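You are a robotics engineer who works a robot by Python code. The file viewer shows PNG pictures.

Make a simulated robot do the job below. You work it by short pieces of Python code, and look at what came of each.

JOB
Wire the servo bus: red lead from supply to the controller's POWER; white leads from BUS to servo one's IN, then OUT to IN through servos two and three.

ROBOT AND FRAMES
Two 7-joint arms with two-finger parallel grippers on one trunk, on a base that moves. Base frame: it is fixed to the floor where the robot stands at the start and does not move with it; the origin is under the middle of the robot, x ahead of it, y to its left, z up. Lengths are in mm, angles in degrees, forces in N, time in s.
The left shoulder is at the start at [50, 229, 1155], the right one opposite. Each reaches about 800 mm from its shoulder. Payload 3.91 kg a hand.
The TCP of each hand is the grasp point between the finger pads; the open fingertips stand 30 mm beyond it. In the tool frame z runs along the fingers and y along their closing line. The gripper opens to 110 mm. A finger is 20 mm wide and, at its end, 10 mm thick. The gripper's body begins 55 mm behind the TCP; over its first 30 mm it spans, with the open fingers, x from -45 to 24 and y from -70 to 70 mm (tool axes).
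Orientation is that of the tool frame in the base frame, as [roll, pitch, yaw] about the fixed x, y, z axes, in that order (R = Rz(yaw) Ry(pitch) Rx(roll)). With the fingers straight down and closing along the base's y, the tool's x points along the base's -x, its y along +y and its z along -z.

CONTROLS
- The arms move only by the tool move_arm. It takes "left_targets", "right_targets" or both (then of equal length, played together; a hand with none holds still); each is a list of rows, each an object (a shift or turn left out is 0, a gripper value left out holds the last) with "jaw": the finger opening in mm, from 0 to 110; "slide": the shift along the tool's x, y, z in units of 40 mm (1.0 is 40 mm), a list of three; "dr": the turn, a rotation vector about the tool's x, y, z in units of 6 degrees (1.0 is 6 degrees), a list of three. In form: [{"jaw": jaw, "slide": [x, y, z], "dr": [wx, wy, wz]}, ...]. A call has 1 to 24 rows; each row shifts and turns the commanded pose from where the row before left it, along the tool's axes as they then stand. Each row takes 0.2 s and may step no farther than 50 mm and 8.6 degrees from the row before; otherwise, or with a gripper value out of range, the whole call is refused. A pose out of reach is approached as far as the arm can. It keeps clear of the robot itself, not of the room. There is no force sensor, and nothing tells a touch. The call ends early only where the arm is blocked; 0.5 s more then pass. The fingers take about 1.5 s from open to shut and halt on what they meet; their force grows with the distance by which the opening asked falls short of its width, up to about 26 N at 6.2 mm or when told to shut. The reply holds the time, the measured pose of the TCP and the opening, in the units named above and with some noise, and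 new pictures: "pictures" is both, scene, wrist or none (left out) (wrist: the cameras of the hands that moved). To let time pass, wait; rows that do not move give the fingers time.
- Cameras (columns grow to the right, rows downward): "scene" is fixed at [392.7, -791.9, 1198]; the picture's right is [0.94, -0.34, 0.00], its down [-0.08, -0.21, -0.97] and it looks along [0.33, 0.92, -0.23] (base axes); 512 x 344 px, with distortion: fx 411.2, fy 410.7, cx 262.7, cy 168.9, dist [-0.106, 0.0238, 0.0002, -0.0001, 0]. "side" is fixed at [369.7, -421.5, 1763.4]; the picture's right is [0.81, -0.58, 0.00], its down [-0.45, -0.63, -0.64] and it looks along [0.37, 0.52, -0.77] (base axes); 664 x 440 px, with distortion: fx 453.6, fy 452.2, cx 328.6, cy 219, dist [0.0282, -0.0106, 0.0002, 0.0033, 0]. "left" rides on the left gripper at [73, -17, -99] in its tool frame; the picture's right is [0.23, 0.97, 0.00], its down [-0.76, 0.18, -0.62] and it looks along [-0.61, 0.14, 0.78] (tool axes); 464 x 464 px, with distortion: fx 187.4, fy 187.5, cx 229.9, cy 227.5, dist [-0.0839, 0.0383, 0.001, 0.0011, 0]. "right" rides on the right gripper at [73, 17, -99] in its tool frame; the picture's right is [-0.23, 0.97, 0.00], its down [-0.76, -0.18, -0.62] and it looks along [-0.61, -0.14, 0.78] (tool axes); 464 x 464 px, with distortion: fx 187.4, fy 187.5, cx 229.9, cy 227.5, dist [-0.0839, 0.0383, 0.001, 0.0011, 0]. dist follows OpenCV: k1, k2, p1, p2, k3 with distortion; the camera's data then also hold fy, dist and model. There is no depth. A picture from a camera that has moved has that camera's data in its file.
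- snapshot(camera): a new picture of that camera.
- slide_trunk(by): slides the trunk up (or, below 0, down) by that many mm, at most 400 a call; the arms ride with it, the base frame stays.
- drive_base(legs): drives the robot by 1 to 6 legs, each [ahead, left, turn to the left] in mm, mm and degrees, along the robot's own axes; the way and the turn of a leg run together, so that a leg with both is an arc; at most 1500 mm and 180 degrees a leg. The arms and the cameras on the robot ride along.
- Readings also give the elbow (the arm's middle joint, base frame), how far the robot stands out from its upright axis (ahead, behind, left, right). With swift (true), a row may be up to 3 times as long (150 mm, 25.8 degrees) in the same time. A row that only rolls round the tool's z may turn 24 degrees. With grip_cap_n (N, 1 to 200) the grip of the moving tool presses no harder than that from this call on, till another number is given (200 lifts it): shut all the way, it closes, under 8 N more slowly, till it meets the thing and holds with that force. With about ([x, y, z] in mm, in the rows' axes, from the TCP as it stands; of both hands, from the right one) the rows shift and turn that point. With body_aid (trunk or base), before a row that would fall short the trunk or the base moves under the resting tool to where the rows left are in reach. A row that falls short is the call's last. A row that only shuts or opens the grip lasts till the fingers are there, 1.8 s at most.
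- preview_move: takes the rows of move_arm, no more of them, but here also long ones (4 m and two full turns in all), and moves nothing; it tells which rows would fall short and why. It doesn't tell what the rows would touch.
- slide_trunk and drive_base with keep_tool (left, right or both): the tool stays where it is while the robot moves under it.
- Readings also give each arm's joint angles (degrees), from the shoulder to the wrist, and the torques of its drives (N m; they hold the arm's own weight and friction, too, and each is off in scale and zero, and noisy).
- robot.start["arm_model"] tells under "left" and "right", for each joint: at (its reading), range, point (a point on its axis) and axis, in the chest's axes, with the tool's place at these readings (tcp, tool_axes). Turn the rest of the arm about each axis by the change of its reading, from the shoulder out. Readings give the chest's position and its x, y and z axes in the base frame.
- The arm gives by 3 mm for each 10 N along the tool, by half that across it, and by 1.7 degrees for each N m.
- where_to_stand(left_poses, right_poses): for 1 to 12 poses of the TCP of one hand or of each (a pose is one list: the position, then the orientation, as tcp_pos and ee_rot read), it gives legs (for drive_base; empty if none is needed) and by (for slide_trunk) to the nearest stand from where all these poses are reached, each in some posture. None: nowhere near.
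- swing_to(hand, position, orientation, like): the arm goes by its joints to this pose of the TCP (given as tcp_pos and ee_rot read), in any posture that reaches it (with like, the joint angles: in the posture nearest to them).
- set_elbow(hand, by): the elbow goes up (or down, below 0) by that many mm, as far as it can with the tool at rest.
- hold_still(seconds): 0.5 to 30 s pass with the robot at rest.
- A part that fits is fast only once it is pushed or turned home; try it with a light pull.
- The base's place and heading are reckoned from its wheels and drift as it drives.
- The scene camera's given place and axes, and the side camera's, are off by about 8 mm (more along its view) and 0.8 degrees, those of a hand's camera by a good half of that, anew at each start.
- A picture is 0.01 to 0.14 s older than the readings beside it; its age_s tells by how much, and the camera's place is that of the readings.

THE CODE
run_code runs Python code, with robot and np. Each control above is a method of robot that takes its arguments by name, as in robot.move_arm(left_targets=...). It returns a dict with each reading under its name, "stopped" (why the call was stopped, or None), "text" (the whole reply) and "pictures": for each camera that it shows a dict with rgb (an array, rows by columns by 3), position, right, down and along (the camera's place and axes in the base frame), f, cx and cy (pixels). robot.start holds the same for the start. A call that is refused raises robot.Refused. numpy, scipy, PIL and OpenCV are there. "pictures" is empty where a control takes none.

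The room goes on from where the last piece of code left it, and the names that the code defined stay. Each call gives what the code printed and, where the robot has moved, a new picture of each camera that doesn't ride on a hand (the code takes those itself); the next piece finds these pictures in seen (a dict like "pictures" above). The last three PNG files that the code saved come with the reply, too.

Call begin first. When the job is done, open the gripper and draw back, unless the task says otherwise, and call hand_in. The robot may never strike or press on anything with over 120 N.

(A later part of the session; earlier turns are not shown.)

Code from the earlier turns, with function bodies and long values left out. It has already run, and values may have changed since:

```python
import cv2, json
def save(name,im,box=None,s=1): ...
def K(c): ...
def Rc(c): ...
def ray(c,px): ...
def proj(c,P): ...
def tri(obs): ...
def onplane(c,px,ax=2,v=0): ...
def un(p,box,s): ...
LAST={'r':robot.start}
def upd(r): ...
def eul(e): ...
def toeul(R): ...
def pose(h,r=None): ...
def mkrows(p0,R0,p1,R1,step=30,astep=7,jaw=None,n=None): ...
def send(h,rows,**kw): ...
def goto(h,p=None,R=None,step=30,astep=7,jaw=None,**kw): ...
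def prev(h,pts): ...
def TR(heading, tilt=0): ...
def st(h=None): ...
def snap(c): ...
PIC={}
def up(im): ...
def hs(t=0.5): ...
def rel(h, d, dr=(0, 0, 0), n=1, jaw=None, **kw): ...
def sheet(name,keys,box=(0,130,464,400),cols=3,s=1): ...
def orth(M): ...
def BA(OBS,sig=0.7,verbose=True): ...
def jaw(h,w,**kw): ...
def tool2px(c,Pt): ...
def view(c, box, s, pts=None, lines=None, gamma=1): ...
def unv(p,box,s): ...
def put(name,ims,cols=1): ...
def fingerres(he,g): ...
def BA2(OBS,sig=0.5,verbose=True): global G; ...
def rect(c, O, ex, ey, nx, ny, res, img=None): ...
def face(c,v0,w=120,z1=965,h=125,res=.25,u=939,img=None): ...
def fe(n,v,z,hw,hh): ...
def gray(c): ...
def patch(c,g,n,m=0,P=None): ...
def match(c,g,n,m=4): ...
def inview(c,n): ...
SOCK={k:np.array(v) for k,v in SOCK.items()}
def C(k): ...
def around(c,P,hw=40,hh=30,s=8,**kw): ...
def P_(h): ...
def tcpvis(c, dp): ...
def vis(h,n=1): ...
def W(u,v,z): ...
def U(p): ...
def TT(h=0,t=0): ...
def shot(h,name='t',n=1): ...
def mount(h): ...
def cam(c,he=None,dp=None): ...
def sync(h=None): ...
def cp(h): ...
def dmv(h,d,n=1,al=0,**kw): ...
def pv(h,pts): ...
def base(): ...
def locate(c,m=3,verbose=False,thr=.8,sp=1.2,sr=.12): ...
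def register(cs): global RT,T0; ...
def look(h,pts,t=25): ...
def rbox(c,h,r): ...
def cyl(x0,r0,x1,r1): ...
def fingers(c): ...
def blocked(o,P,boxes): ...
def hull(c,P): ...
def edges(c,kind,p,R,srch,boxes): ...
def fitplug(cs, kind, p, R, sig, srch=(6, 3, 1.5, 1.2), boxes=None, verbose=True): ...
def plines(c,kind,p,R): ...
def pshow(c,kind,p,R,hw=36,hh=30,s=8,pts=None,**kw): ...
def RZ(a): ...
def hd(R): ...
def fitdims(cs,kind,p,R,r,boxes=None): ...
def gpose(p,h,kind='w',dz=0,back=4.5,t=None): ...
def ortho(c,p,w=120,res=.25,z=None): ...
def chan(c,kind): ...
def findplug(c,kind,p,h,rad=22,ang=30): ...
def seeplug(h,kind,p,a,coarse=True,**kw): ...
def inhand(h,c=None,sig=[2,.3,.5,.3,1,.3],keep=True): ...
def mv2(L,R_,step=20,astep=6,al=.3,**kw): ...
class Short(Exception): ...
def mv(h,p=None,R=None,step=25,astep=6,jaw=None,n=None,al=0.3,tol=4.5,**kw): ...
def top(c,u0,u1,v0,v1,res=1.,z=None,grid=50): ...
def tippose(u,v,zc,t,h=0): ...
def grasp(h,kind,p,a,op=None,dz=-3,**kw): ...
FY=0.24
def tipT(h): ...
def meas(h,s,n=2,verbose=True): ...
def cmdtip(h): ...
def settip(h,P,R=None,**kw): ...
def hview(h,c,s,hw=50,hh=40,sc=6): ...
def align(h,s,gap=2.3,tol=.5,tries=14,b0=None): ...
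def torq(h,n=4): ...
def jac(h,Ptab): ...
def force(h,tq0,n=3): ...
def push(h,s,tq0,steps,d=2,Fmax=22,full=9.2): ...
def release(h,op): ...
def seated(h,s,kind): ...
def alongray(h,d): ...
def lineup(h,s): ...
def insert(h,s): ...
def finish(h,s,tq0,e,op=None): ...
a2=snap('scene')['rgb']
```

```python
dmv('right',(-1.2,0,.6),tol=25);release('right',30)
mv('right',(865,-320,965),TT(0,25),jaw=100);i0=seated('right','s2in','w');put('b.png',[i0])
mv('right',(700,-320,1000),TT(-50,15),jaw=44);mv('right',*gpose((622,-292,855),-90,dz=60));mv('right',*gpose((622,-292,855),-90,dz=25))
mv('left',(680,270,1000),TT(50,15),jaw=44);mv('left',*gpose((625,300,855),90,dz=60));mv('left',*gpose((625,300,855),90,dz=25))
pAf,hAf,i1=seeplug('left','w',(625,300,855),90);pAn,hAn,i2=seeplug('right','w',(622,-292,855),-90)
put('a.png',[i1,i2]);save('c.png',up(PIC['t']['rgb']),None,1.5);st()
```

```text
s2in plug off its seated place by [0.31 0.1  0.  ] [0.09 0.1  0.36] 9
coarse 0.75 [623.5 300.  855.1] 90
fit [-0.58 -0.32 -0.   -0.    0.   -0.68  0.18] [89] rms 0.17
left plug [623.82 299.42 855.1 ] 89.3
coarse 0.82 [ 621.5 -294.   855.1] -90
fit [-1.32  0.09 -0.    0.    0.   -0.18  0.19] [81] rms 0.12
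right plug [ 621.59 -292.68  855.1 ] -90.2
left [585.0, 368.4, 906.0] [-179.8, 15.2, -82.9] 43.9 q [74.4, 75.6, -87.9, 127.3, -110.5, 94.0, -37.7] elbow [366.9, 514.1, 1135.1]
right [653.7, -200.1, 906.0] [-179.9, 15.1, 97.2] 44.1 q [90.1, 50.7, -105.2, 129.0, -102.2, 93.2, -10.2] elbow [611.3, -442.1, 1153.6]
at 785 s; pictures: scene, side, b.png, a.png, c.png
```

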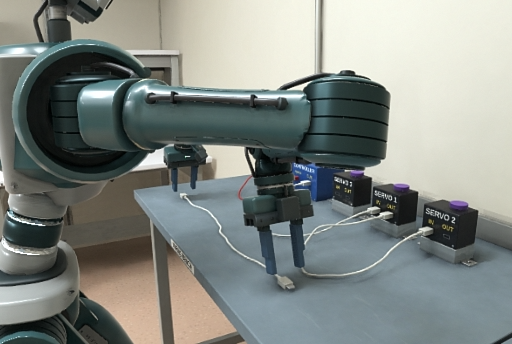

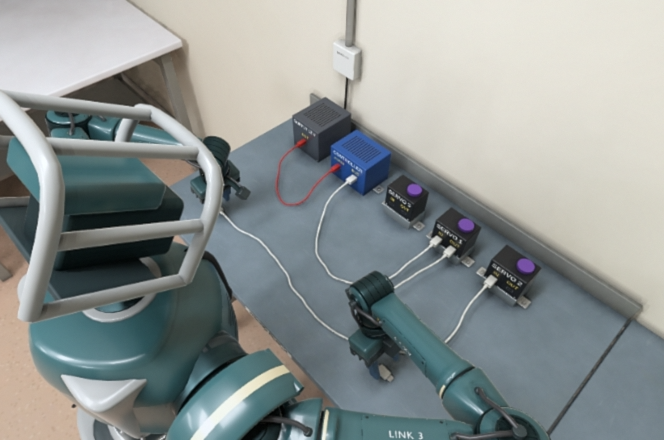

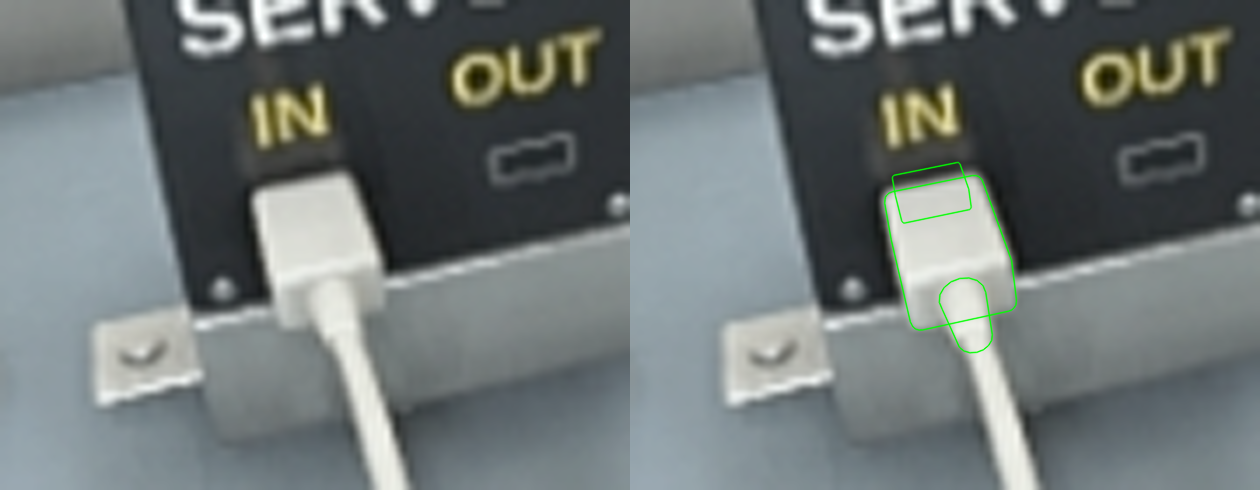

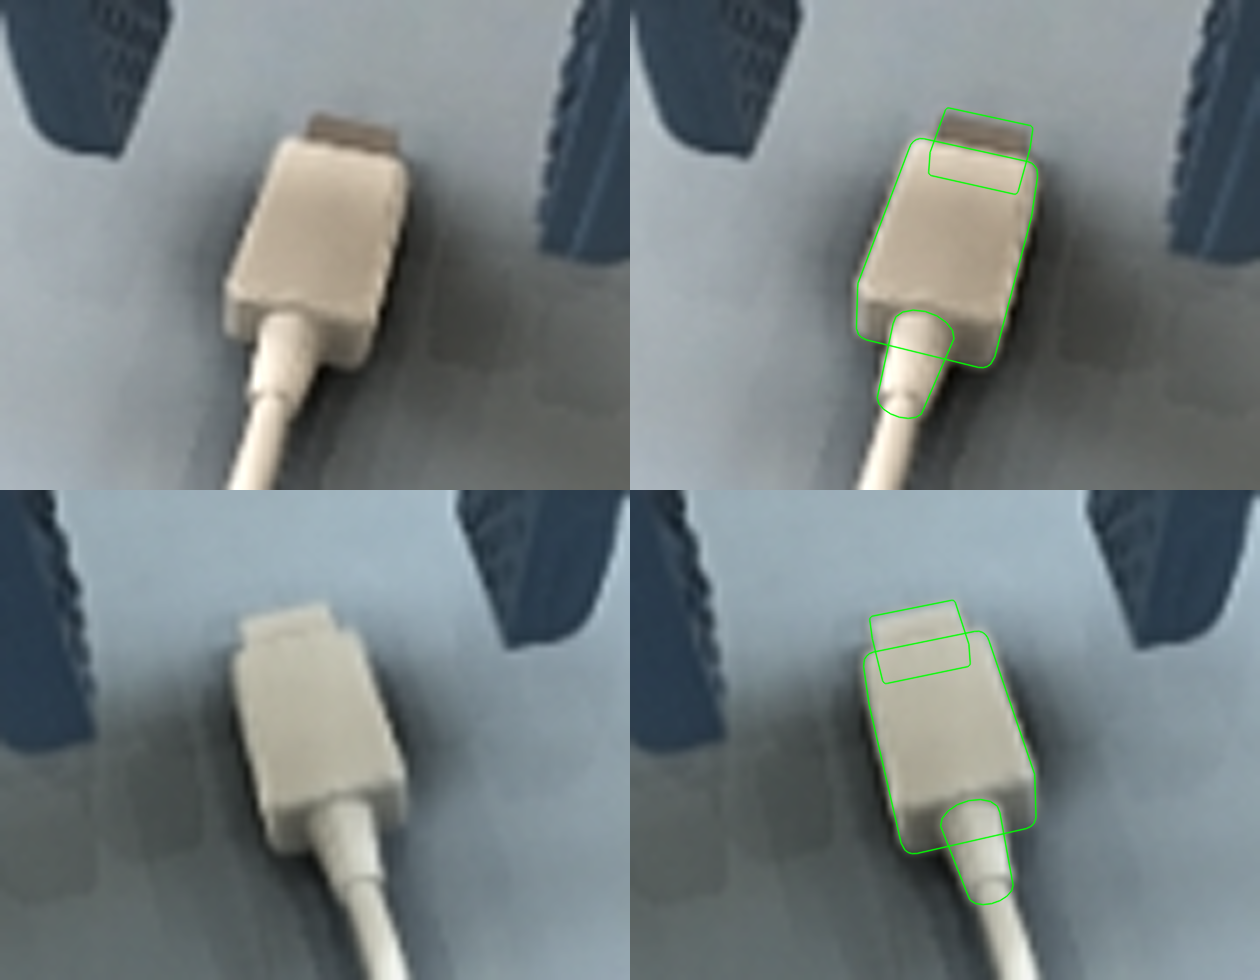

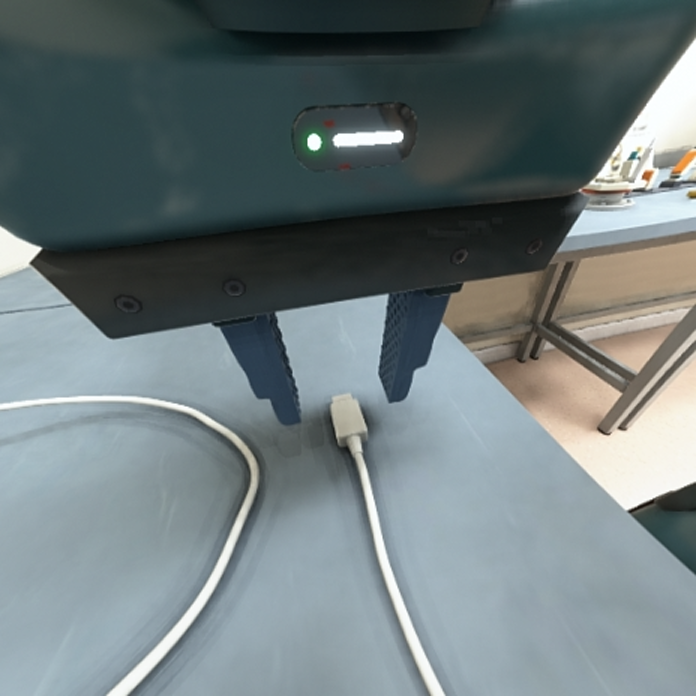

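```python
i1=grasp('left','w',pAf,hAf,back=3.8);i2=grasp('right','w',pAn,hAn,back=3.8);put('a.png',[i1,i2]);alongray('left',1.3);alongray('right',.7)
assert 14.5<LAST['r']['right_gripper_width']<17 and 14.5<LAST['r']['left_gripper_width']<17
mv2(gpose((624,295,855),89,dz=20),gpose((622,-289,855),-90,dz=20),step=8)
mv2(gpose((640,280,855),85,dz=160),gpose((640,-280,855),-85,dz=160),step=15)
print(pv('left',[gpose((740,140,855),60,dz=170),gpose((850,10,855),25,dz=130)]),pv('right',[gpose((740,-370,855),-60,dz=170),gpose((850,-380,855),-25,dz=130)]))
mv2(gpose((750,130,855),55,dz=170),gpose((750,-370,855),-55,dz=170),step=15)
```

```text
left at grasp, off from touch [ 2.39 -0.19 -0.07]
fit [-0.46 -0.31 -0.   -0.01  0.01  0.64  0.2 ] [95] rms 0.21
 before closing [-0.08  0.52 27.19] yaw in hand 0.6
 width 16.0 off [ 1.67  1.31 -0.17]
right at grasp, off from touch [-0.34 -1.48  0.43]
fit [ 0.17 -0.54 -0.    0.    0.   -0.64  0.21] [92] rms 0.18
 before closing [ 0.04 -1.39 27.2 ] yaw in hand -0.6
 width 15.8 off [-0.02 -1.32  1.03]
every row is in reach every row is in reach
at 799 s; pictures: scene, side, a.png
```

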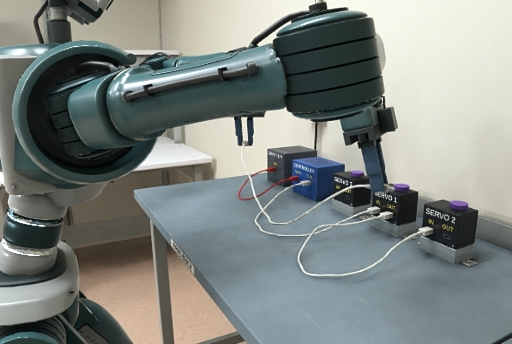

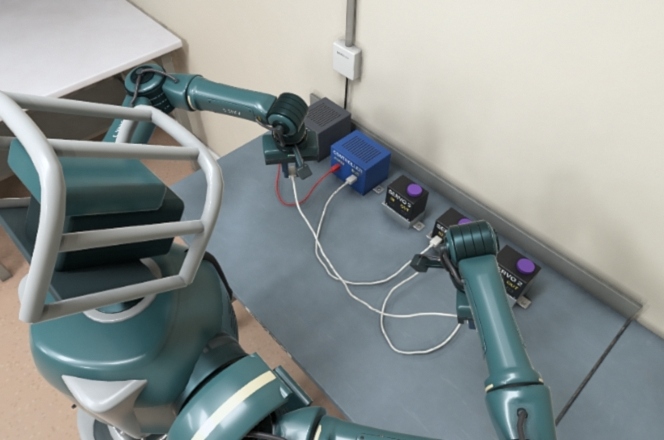

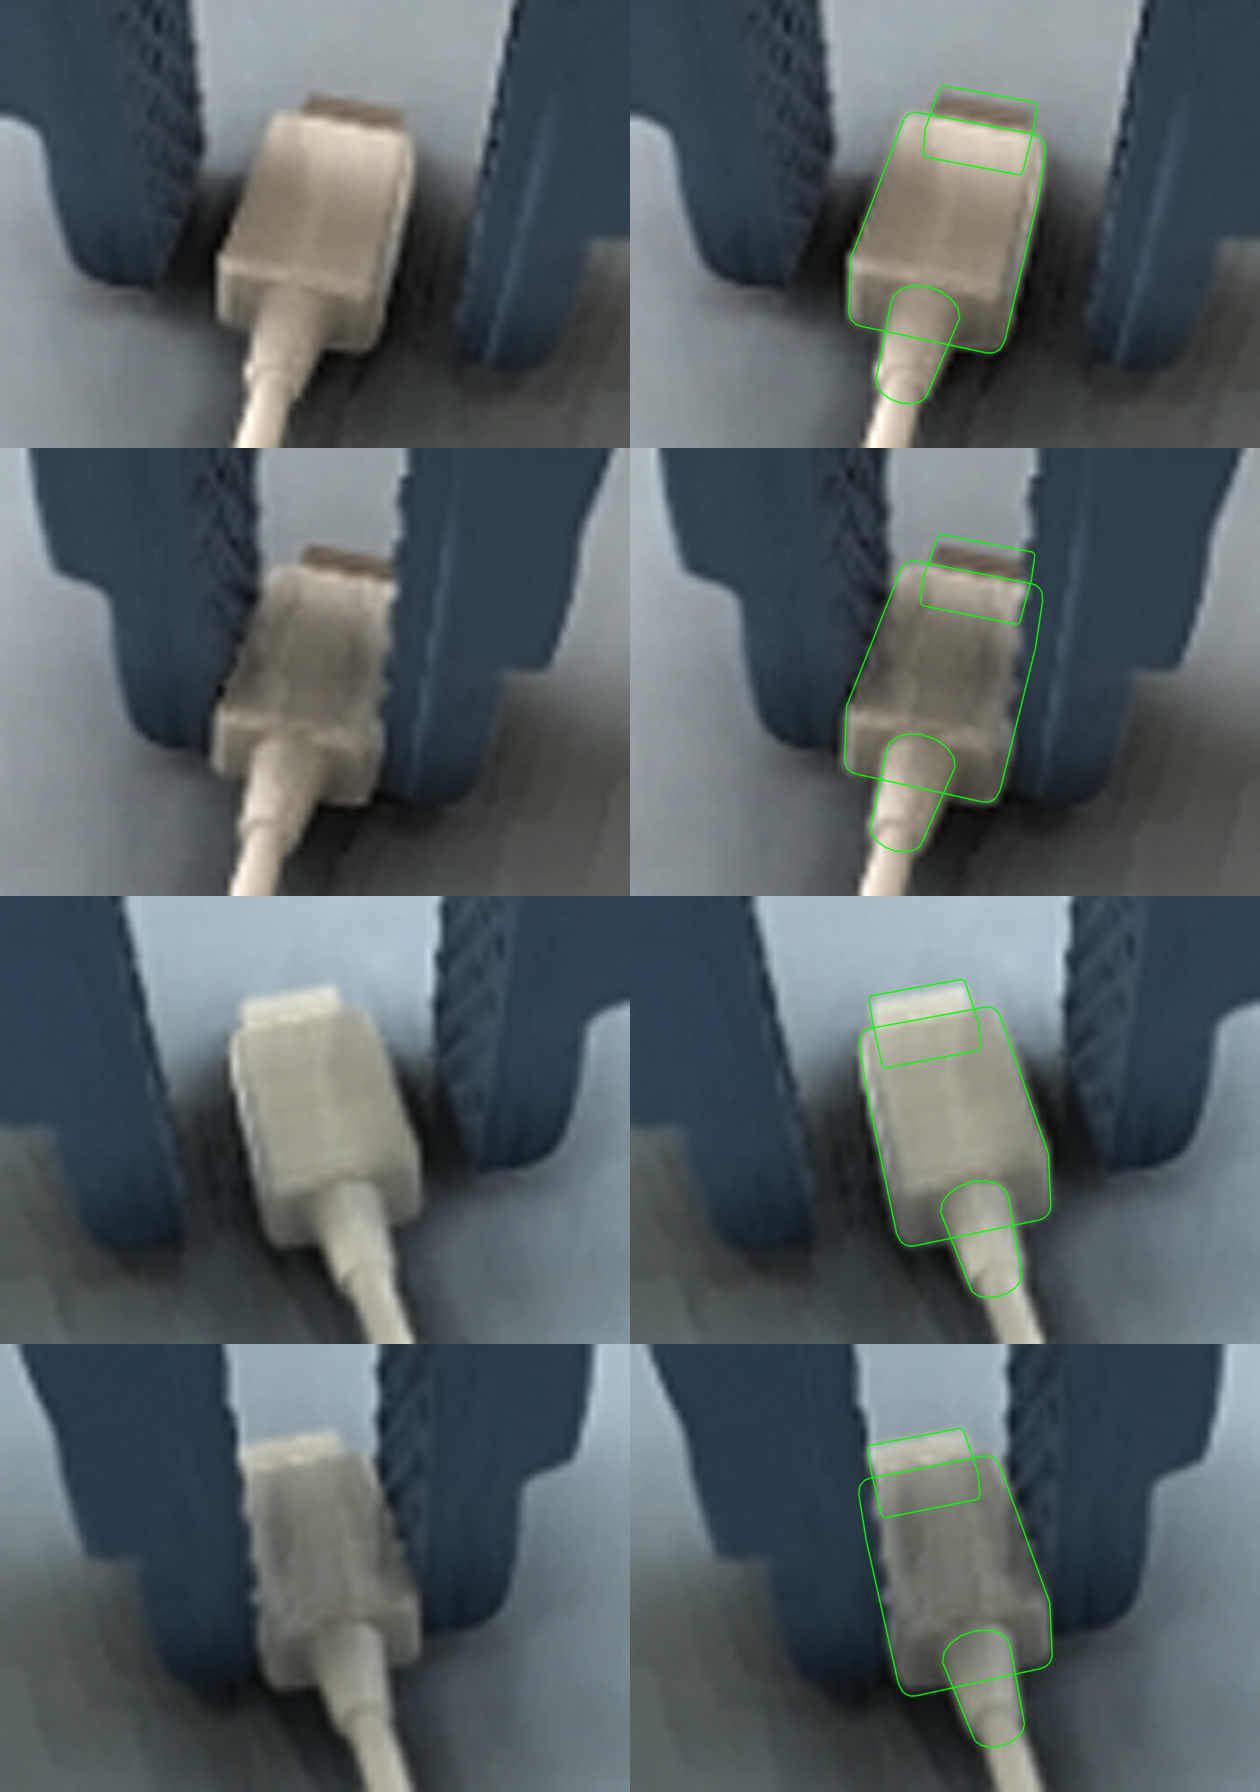

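```python
mv2(gpose((840,10,855),20,dz=150),gpose((840,-380,855),-20,dz=150),step=12)
mv2(gpose((865,-15,855),5,dz=75),gpose((870,-372,855),-3,dz=62),step=10)
ok=lineup('right','s2out');print([n for n,p in locate(PIC['t'],verbose=True)[1]]);save('a.png',up(PIC['t']['rgb']),None,2)
```

```text
tip-sock [-8.94  0.94  1.11] by readings [-9.96  0.97  1.84] cmd [-9.  0. -0.] ang [0.13 0.12 0.38] 2
0 err [-1.62 -0.49 -0.95] bias [0.74 0.44 0.17] ang [0.08 0.1  0.4 ]
1 err [-1.73 -0.92 -1.58] bias [ 0.97 -0.23 -0.94] ang [0.12 0.19 0.47]
2 err [-1.81 -0.47 -0.61] bias [ 1.08 -0.09 -0.5 ] ang [0.12 0.17 0.45]
3 err [-3.29 -1.77  0.39] bias [-0.27 -1.51  0.35] ang [0.1  0.23 0.41]
4 err [-2.13 -0.39 -0.75] bias [ 0.69 -0.48 -0.71] ang [0.09 0.16 0.38]
5 err [-2.7   0.12 -0.07] bias [ 0.15 -0.03 -0.15] ang [0.13 0.13 0.46]
True
loc [ 0.04 -0.63  0.41 -0.01 -0.01 -0.  ] 2 rms 0.01
['s1S2', 's2inL']
at 818 s; pictures: scene, side, b.png, a.png
```

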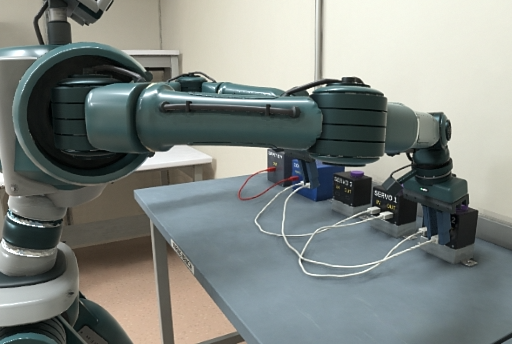

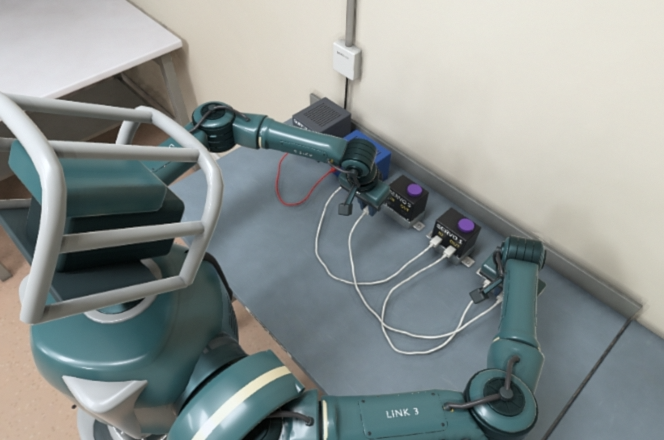

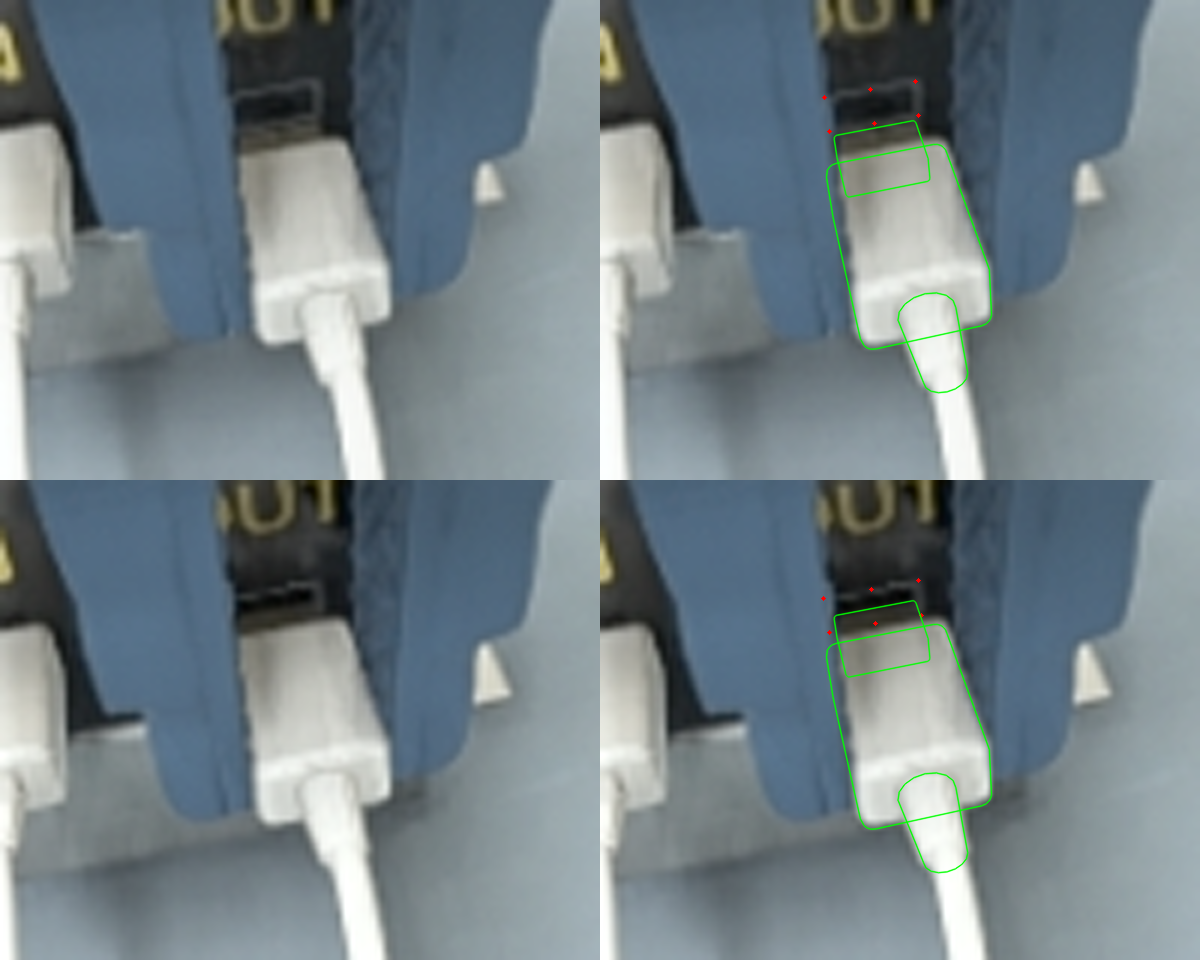

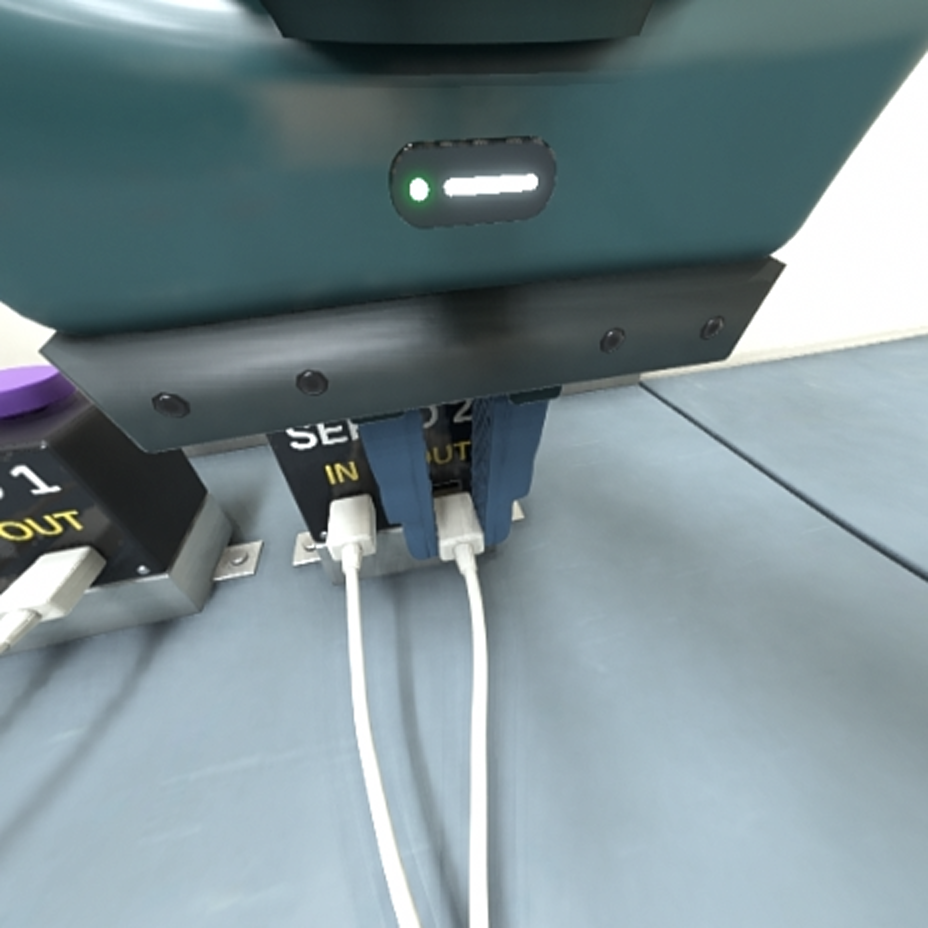

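```python
ok,tq0=insert('right','s2out')
```

```text
tip-sock [ 1.16 -0.25  0.24] by readings [0.73 0.44 0.92] cmd [2.15 0.15 0.09] ang [0.17 0.37 0.41] 3
[ 3.64  0.55 -0.9 ]
cmd 4.2 tip [ 2.2  -0.09  0.34] F [ 6.05  0.95 -0.92] ang [0.09 0.47 0.38]
NOT IN
at 825 s; pictures: scene, side, a.png
```

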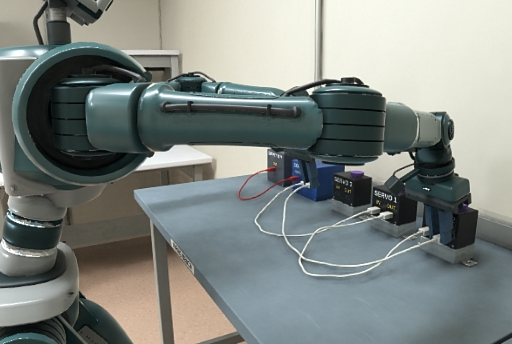

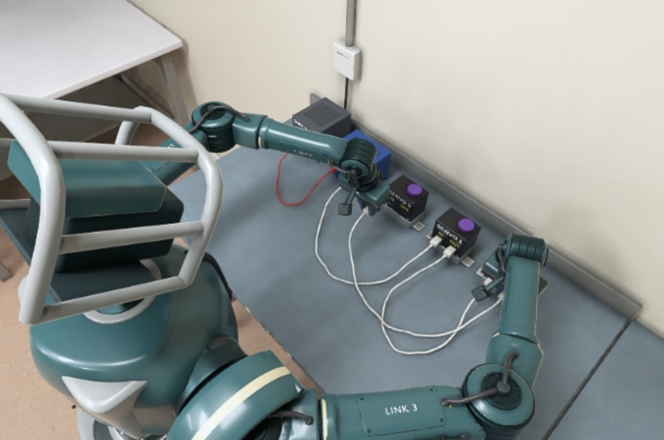

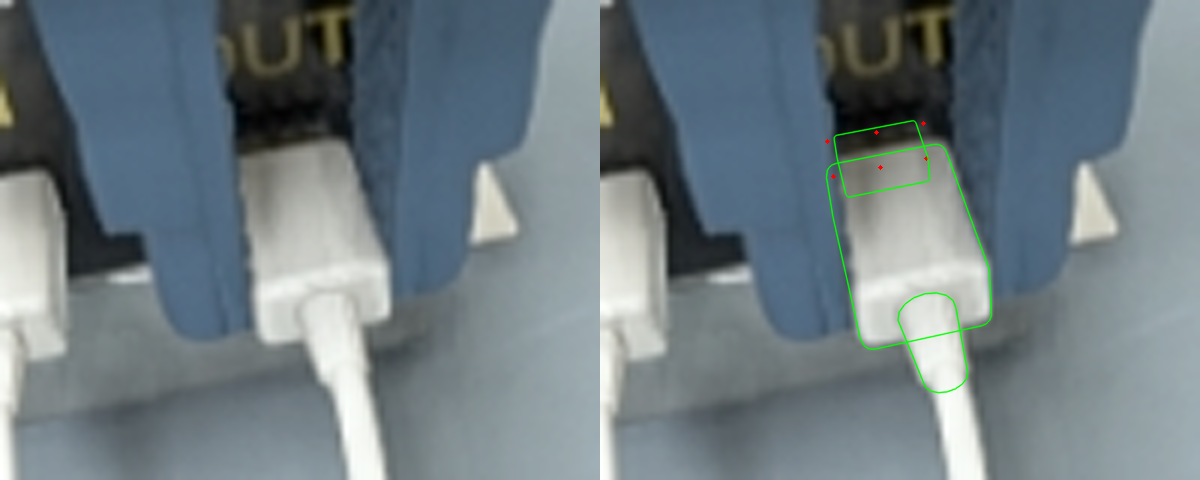

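```python
e,F,c=push('right','s2out',tq0,8,d=2.2,Fmax=19,full=7.3);put('a.png',[hview('right',c,'s2out')])
if e[0]>7.3: finish('right','s2out',tq0,e)
```

```text
cmd 6.4 tip [ 2.64 -0.08  0.35] F [ 8.06  1.26 -1.29] ang [0.09 0.74 0.38]
cmd 8.6 tip [ 3.63 -0.13  0.37] F [10.43  0.28 -2.71] ang [0.11 0.85 0.48]
cmd 10.8 tip [ 6.11 -0.16  0.35] F [ 8.05  0.21 -1.85] ang [0.15 0.61 0.42]
cmd 13.0 tip [ 8.04 -0.04  0.08] F [ 9.7   0.18 -2.19] ang [0.14 0.78 0.5 ]
cmd 15.2 tip [ 7.99 -0.05  0.11] F [14.67 -0.19 -3.39] ang [0.17 1.14 0.47]
relaxed [ 7.87 -0.09  0.32] [-2.45  0.66  0.61]
light pull [ 7.7  -0.13  0.38] [-5.01  0.09  1.04]
pressed [ 7.94 -0.08  0.23] [11.03  1.65 -2.02]
relaxed [ 7.75 -0.11  0.31] [-1.19 -0.83  0.57]
at 848 s; pictures: scene, side, a.png
```

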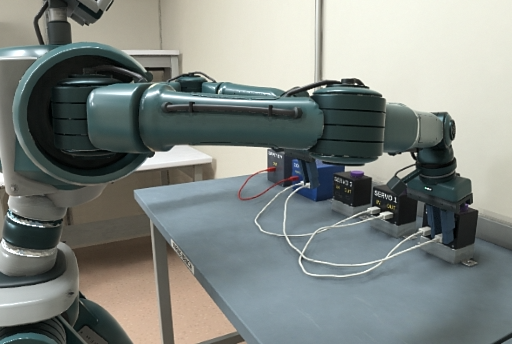

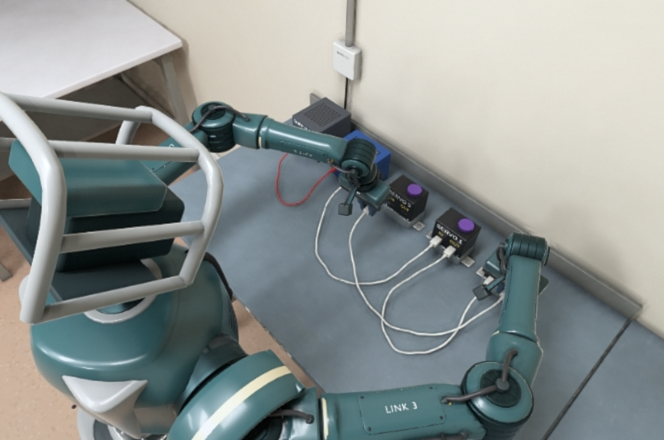

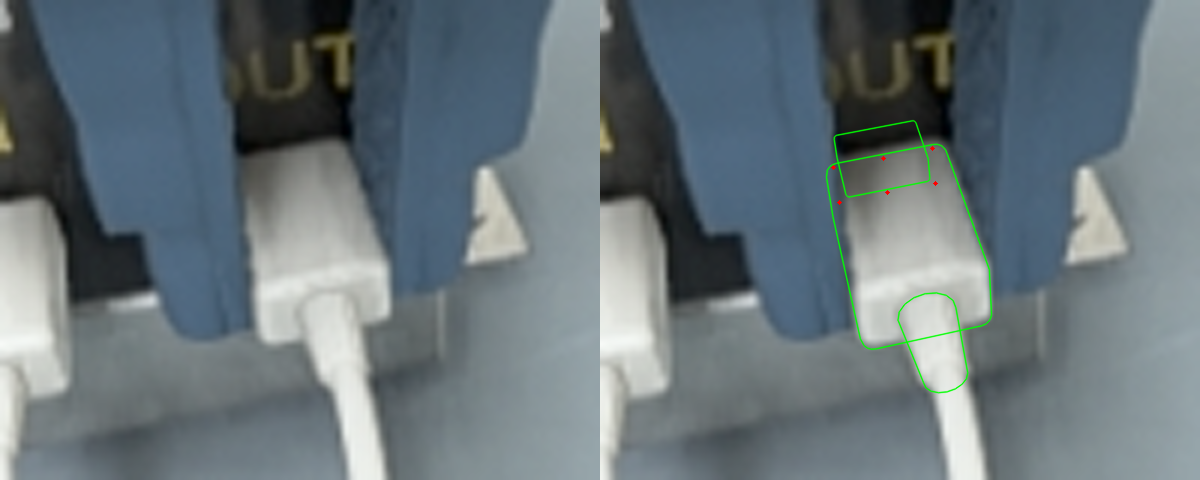

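```python
dmv('right',(.5,0,0),tol=25);release('right',25)
mv('right',(865,-340,965),TT(0,25),jaw=100);i0=seated('right','s2out','w');i1=seated('right','s2in','w');put('a.png',[i0,i1])
mv('right',(790,-360,1030),TT(0,15))
print(pv('left',[gpose((905,-24,855),0,dz=44),gpose((940,-24,855),0,dz=44)]))
ok=lineup('left','s3in');print([n for n,p in locate(PIC['t'],verbose=True)[1]]);st('left')
```

```text
s2out plug off its seated place by [ 0.47 -0.24  0.07] [0.25 0.37 0.22] 9
s2in plug off its seated place by [0.33 0.2  0.01] [-0.09  0.39  0.13] 9
every row is in reach
tip-sock [-7.24 -0.12 -0.27] by readings [-6.95  0.42  0.21] cmd [-9. -0. -0.] ang [-0.06 -0.26  0.13] 8
0 err [-2.8  -0.23 -0.36] bias [ 1.27 -0.35 -0.63] ang [-0.05 -0.18  0.16]
1 err [-2.6   0.09  0.06] bias [ 1.21 -0.14 -0.39] ang [-0.04 -0.21  0.18]
True
loc [ 1.55 -0.12 -0.05  0.06 -0.04 -0.  ] 9 rms 0.06
['busL', 'ctlS2', 'ctlT1', 'ctlT2', 'powL', 's1S1', 's3S2', 's3out', 's3outL']
left [902.3, 91.7, 925.8] [-180.0, 15.2, -172.7] 16.0 q [86.7, 7.3, -94.8, 56.4, -101.7, 74.1, -128.8] elbow [616.6, 270.1, 1141.6]
at 860 s; pictures: scene, side, a.png, b.png
```

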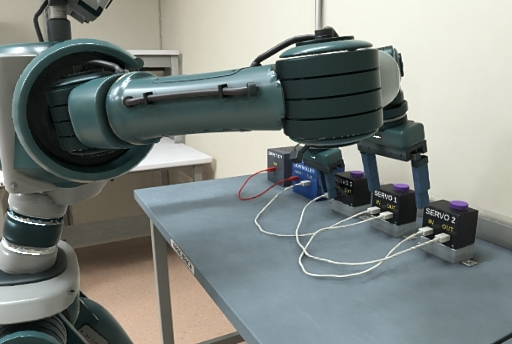

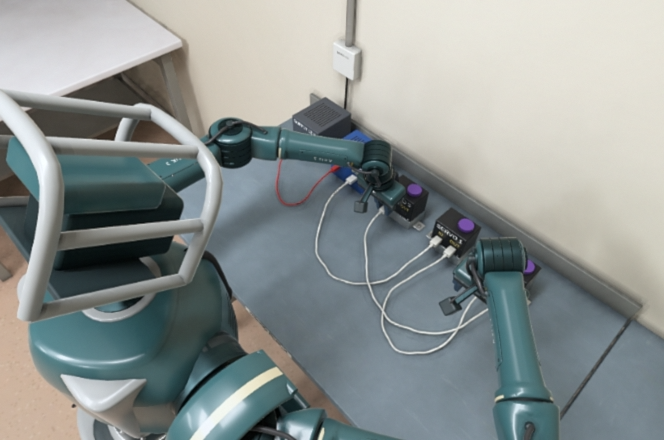

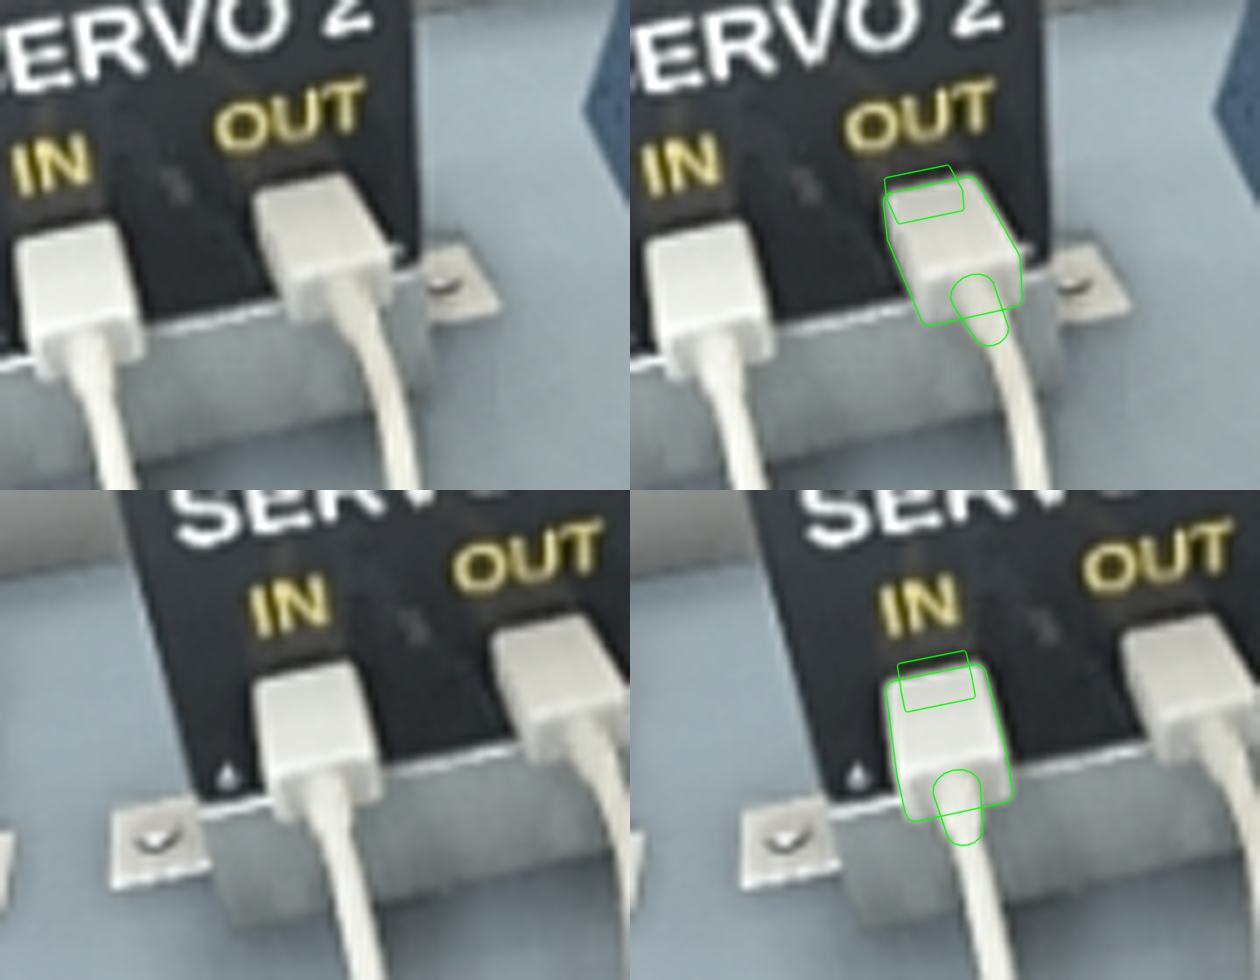

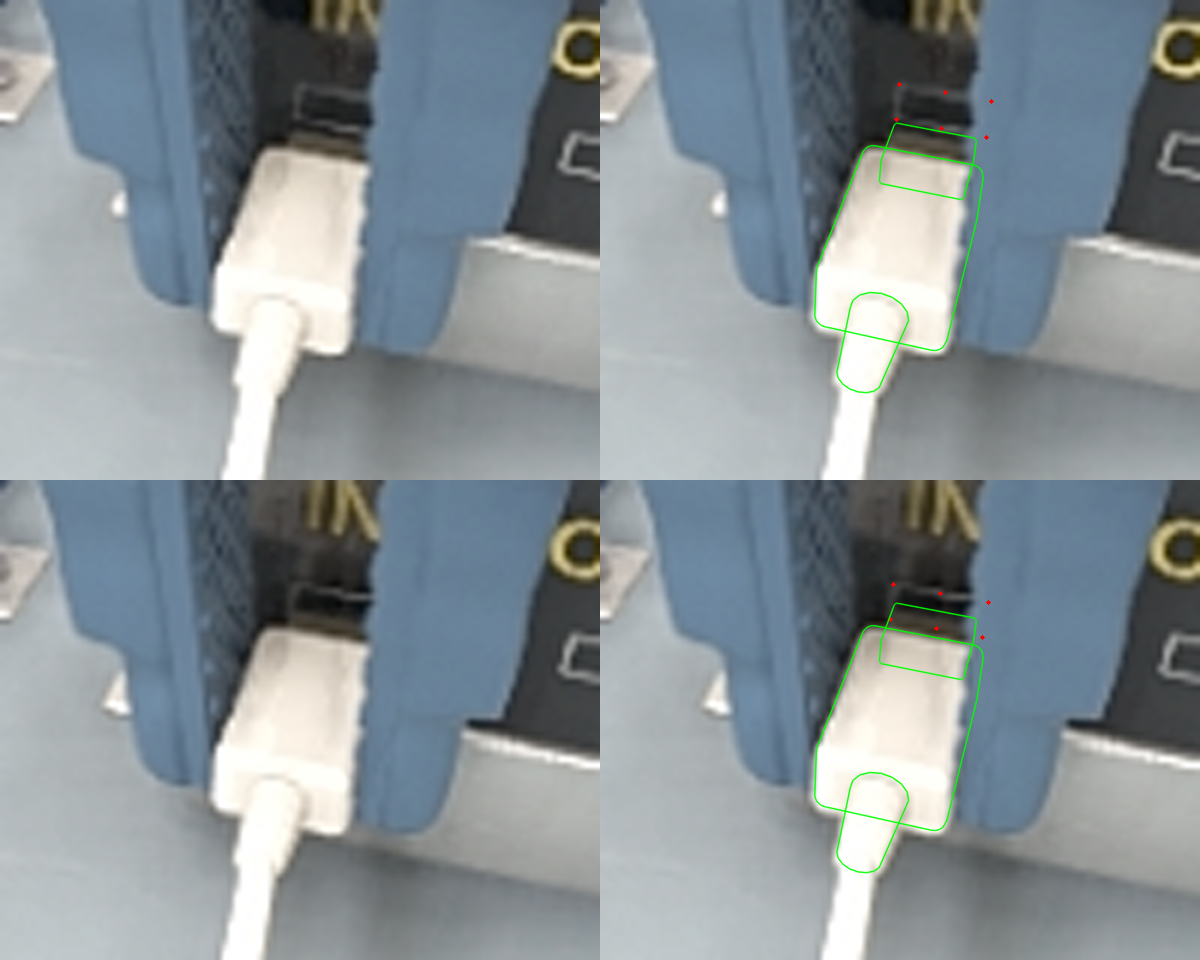

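```python
ok,tq0=insert('left','s3in')
```

```text
tip-sock [ 1.96 -0.27 -0.02] by readings [ 0.13  1.4  -1.08] cmd [1.19 0.24 0.45] ang [-0.04 -0.08  0.07] 9
[2.39 0.02 0.55]
cmd 3.2 tip [ 2.7  -0.31 -0.05] F [ 3.57 -0.76  0.14] ang [0.02 0.04 0.17]
cmd 5.4 tip [ 3.81 -0.05 -0.03] F [ 5.74 -0.05  0.4 ] ang [-0.03  0.16  0.06]
cmd 7.6 tip [ 4.75 -0.03 -0.05] F [ 8.62 -1.68  0.36] ang [0.12 0.4  0.13]
cmd 9.8 tip [ 5.58 -0.05 -0.01] F [10.91 -1.93  0.55] ang [0.1  0.49 0.13]
cmd 12.0 tip [ 8.9  -0.05 -0.06] F [ 8.34 -1.98  0.69] ang [0.12 0.42 0.19]
cmd 14.2 tip [ 9.67 -0.04 -0.14] F [12.21 -3.3   0.52] ang [0.22 0.68 0.17]
cmd 16.4 tip [ 9.69 -0.07 -0.16] F [17.25 -4.45  0.54] ang [0.27 0.99 0.19]
relaxed [ 9.7  -0.02 -0.08] [-0.48  0.52  0.53]
light pull [ 9.64  0.01 -0.03] [-5.33  1.54  0.21]
pressed [ 9.67 -0.03 -0.13] [ 9.85 -2.56 -0.24]
relaxed [ 9.67 -0.02 -0.07] [ 1.11  2.36 -2.46]
at 894 s; pictures: scene, side, a.png
```

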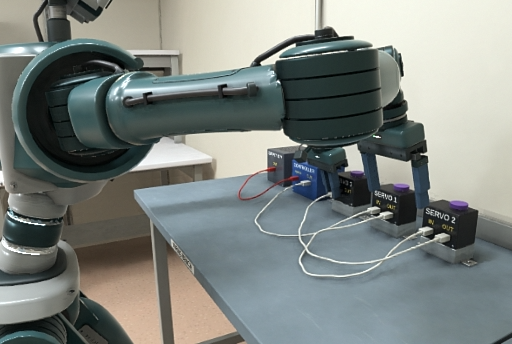

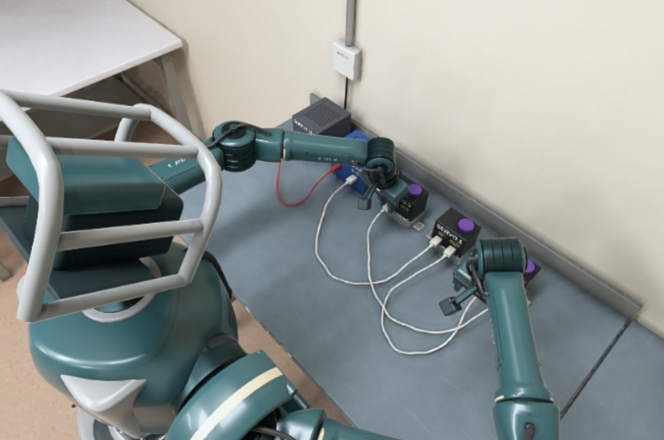

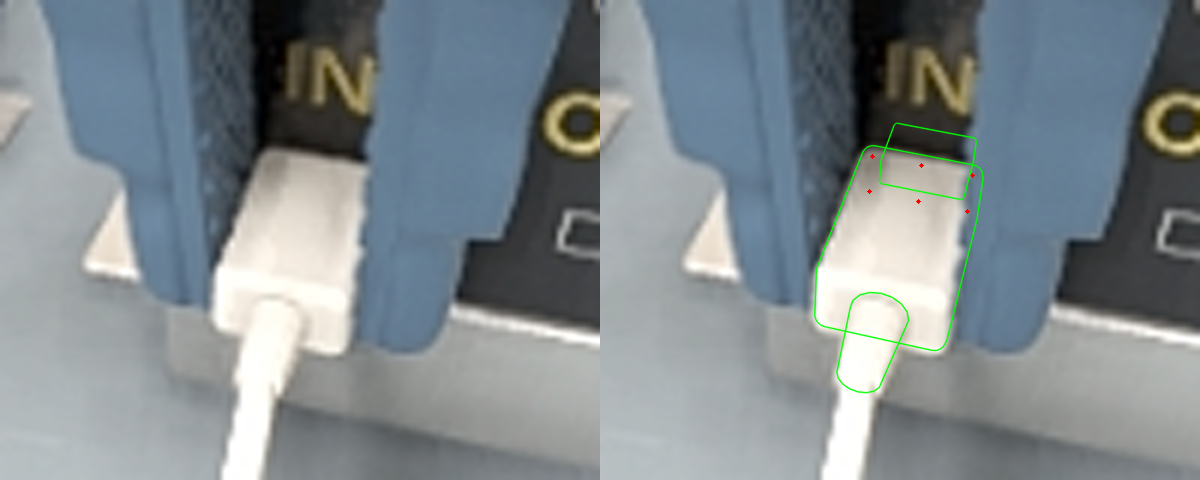

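```python
release('left',30)
ims=[]
mv('left',(860,-25,972),TT(0,25),jaw=110);ims.append(seated('left','s3in','w')[:,:630])
mv('left',(860,135,972),TT(0,25));ims.append(seated('left','bus','w')[:,:630]);ims.append(seated('left','pow','r')[:,:630])
mv('left',(860,300,972),TT(0,25));ims.append(seated('left','sup','r')[:,:630])
mv('left',(720,260,1100),TT(0,10))
mv('right',(860,-340,975),TT(0,25),jaw=110);ims.append(seated('right','s2out','w')[:,:630]);ims.append(seated('right','s2in','w')[:,:630])
mv('right',(860,-195,975),TT(0,25));ims.append(seated('right','s1out','w')[:,:630]);ims.append(seated('right','s1in','w')[:,:630])
mv('right',(720,-260,1100),TT(0,10))
put('a.png',[cv2.resize(i,None,fx=.6,fy=.6) for i in ims],4)
```

```text
s3in plug off its seated place by [-0.06 -0.12 -0.01] [-0.14  0.13  0.41] 14
bus plug off its seated place by [ 0.08 -0.38  0.03] [0.04 0.06 0.  ] 13
pow plug off its seated place by [0.09 0.28 0.06] [ 0.05 -0.12  0.44] 13
sup plug off its seated place by [-0.04  0.12  0.02] [ 0.13 -0.16  0.47] 9
s2out plug off its seated place by [ 0.56 -0.15  0.05] [ 0.14 -0.04  0.03] 9
s2in plug off its seated place by [0.24 0.13 0.01] [-0.    0.24  0.19] 9
s1out plug off its seated place by [ 0.3   0.22 -0.03] [-0.14 -0.03 -0.11] 11
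s1in plug off its seated place by [0.43 0.11 0.01] [0.01 0.2  0.12] 11
at 912 s; pictures: scene, side, a.png
```

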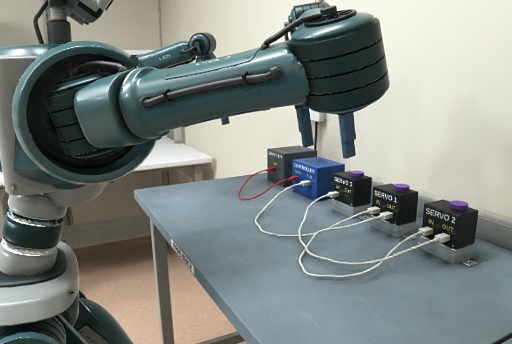

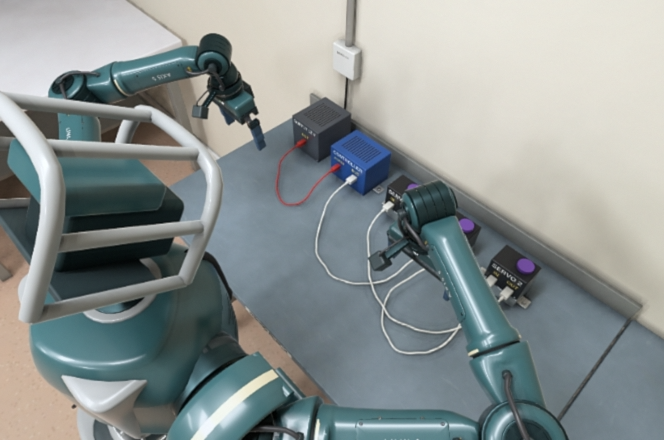

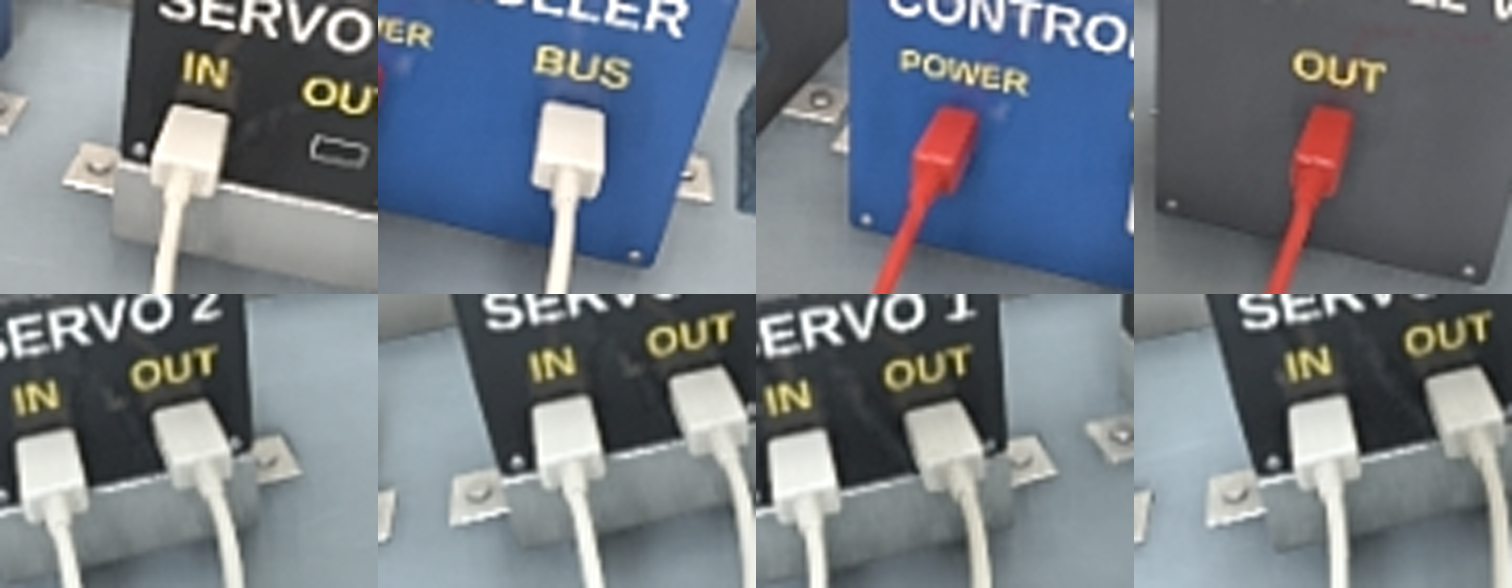

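```python
r=upd(robot.drive_base(legs=[[-220,0,0]]));sync();hs(3);st()
save('a.png',snap('scene')['rgb'],(200,110,512,330),4);save('b.png',snap('side')['rgb'],(240,80,580,390),3.5)
```

```text
left [472.6, 321.3, 1101.3] [179.9, 9.8, -173.5] 110.1 q [108.8, 67.2, -88.3, 108.8, -83.4, 98.4, -138.5] elbow [197.3, 473.0, 1202.8]
right [536.7, -194.8, 1098.8] [-180.0, 10.0, -173.1] 110.2 q [104.7, 49.8, -83.4, 111.9, -83.3, 98.4, -117.0] elbow [392.5, -471.4, 1214.6]
at 917 s; pictures: scene, side, a.png, b.png
```

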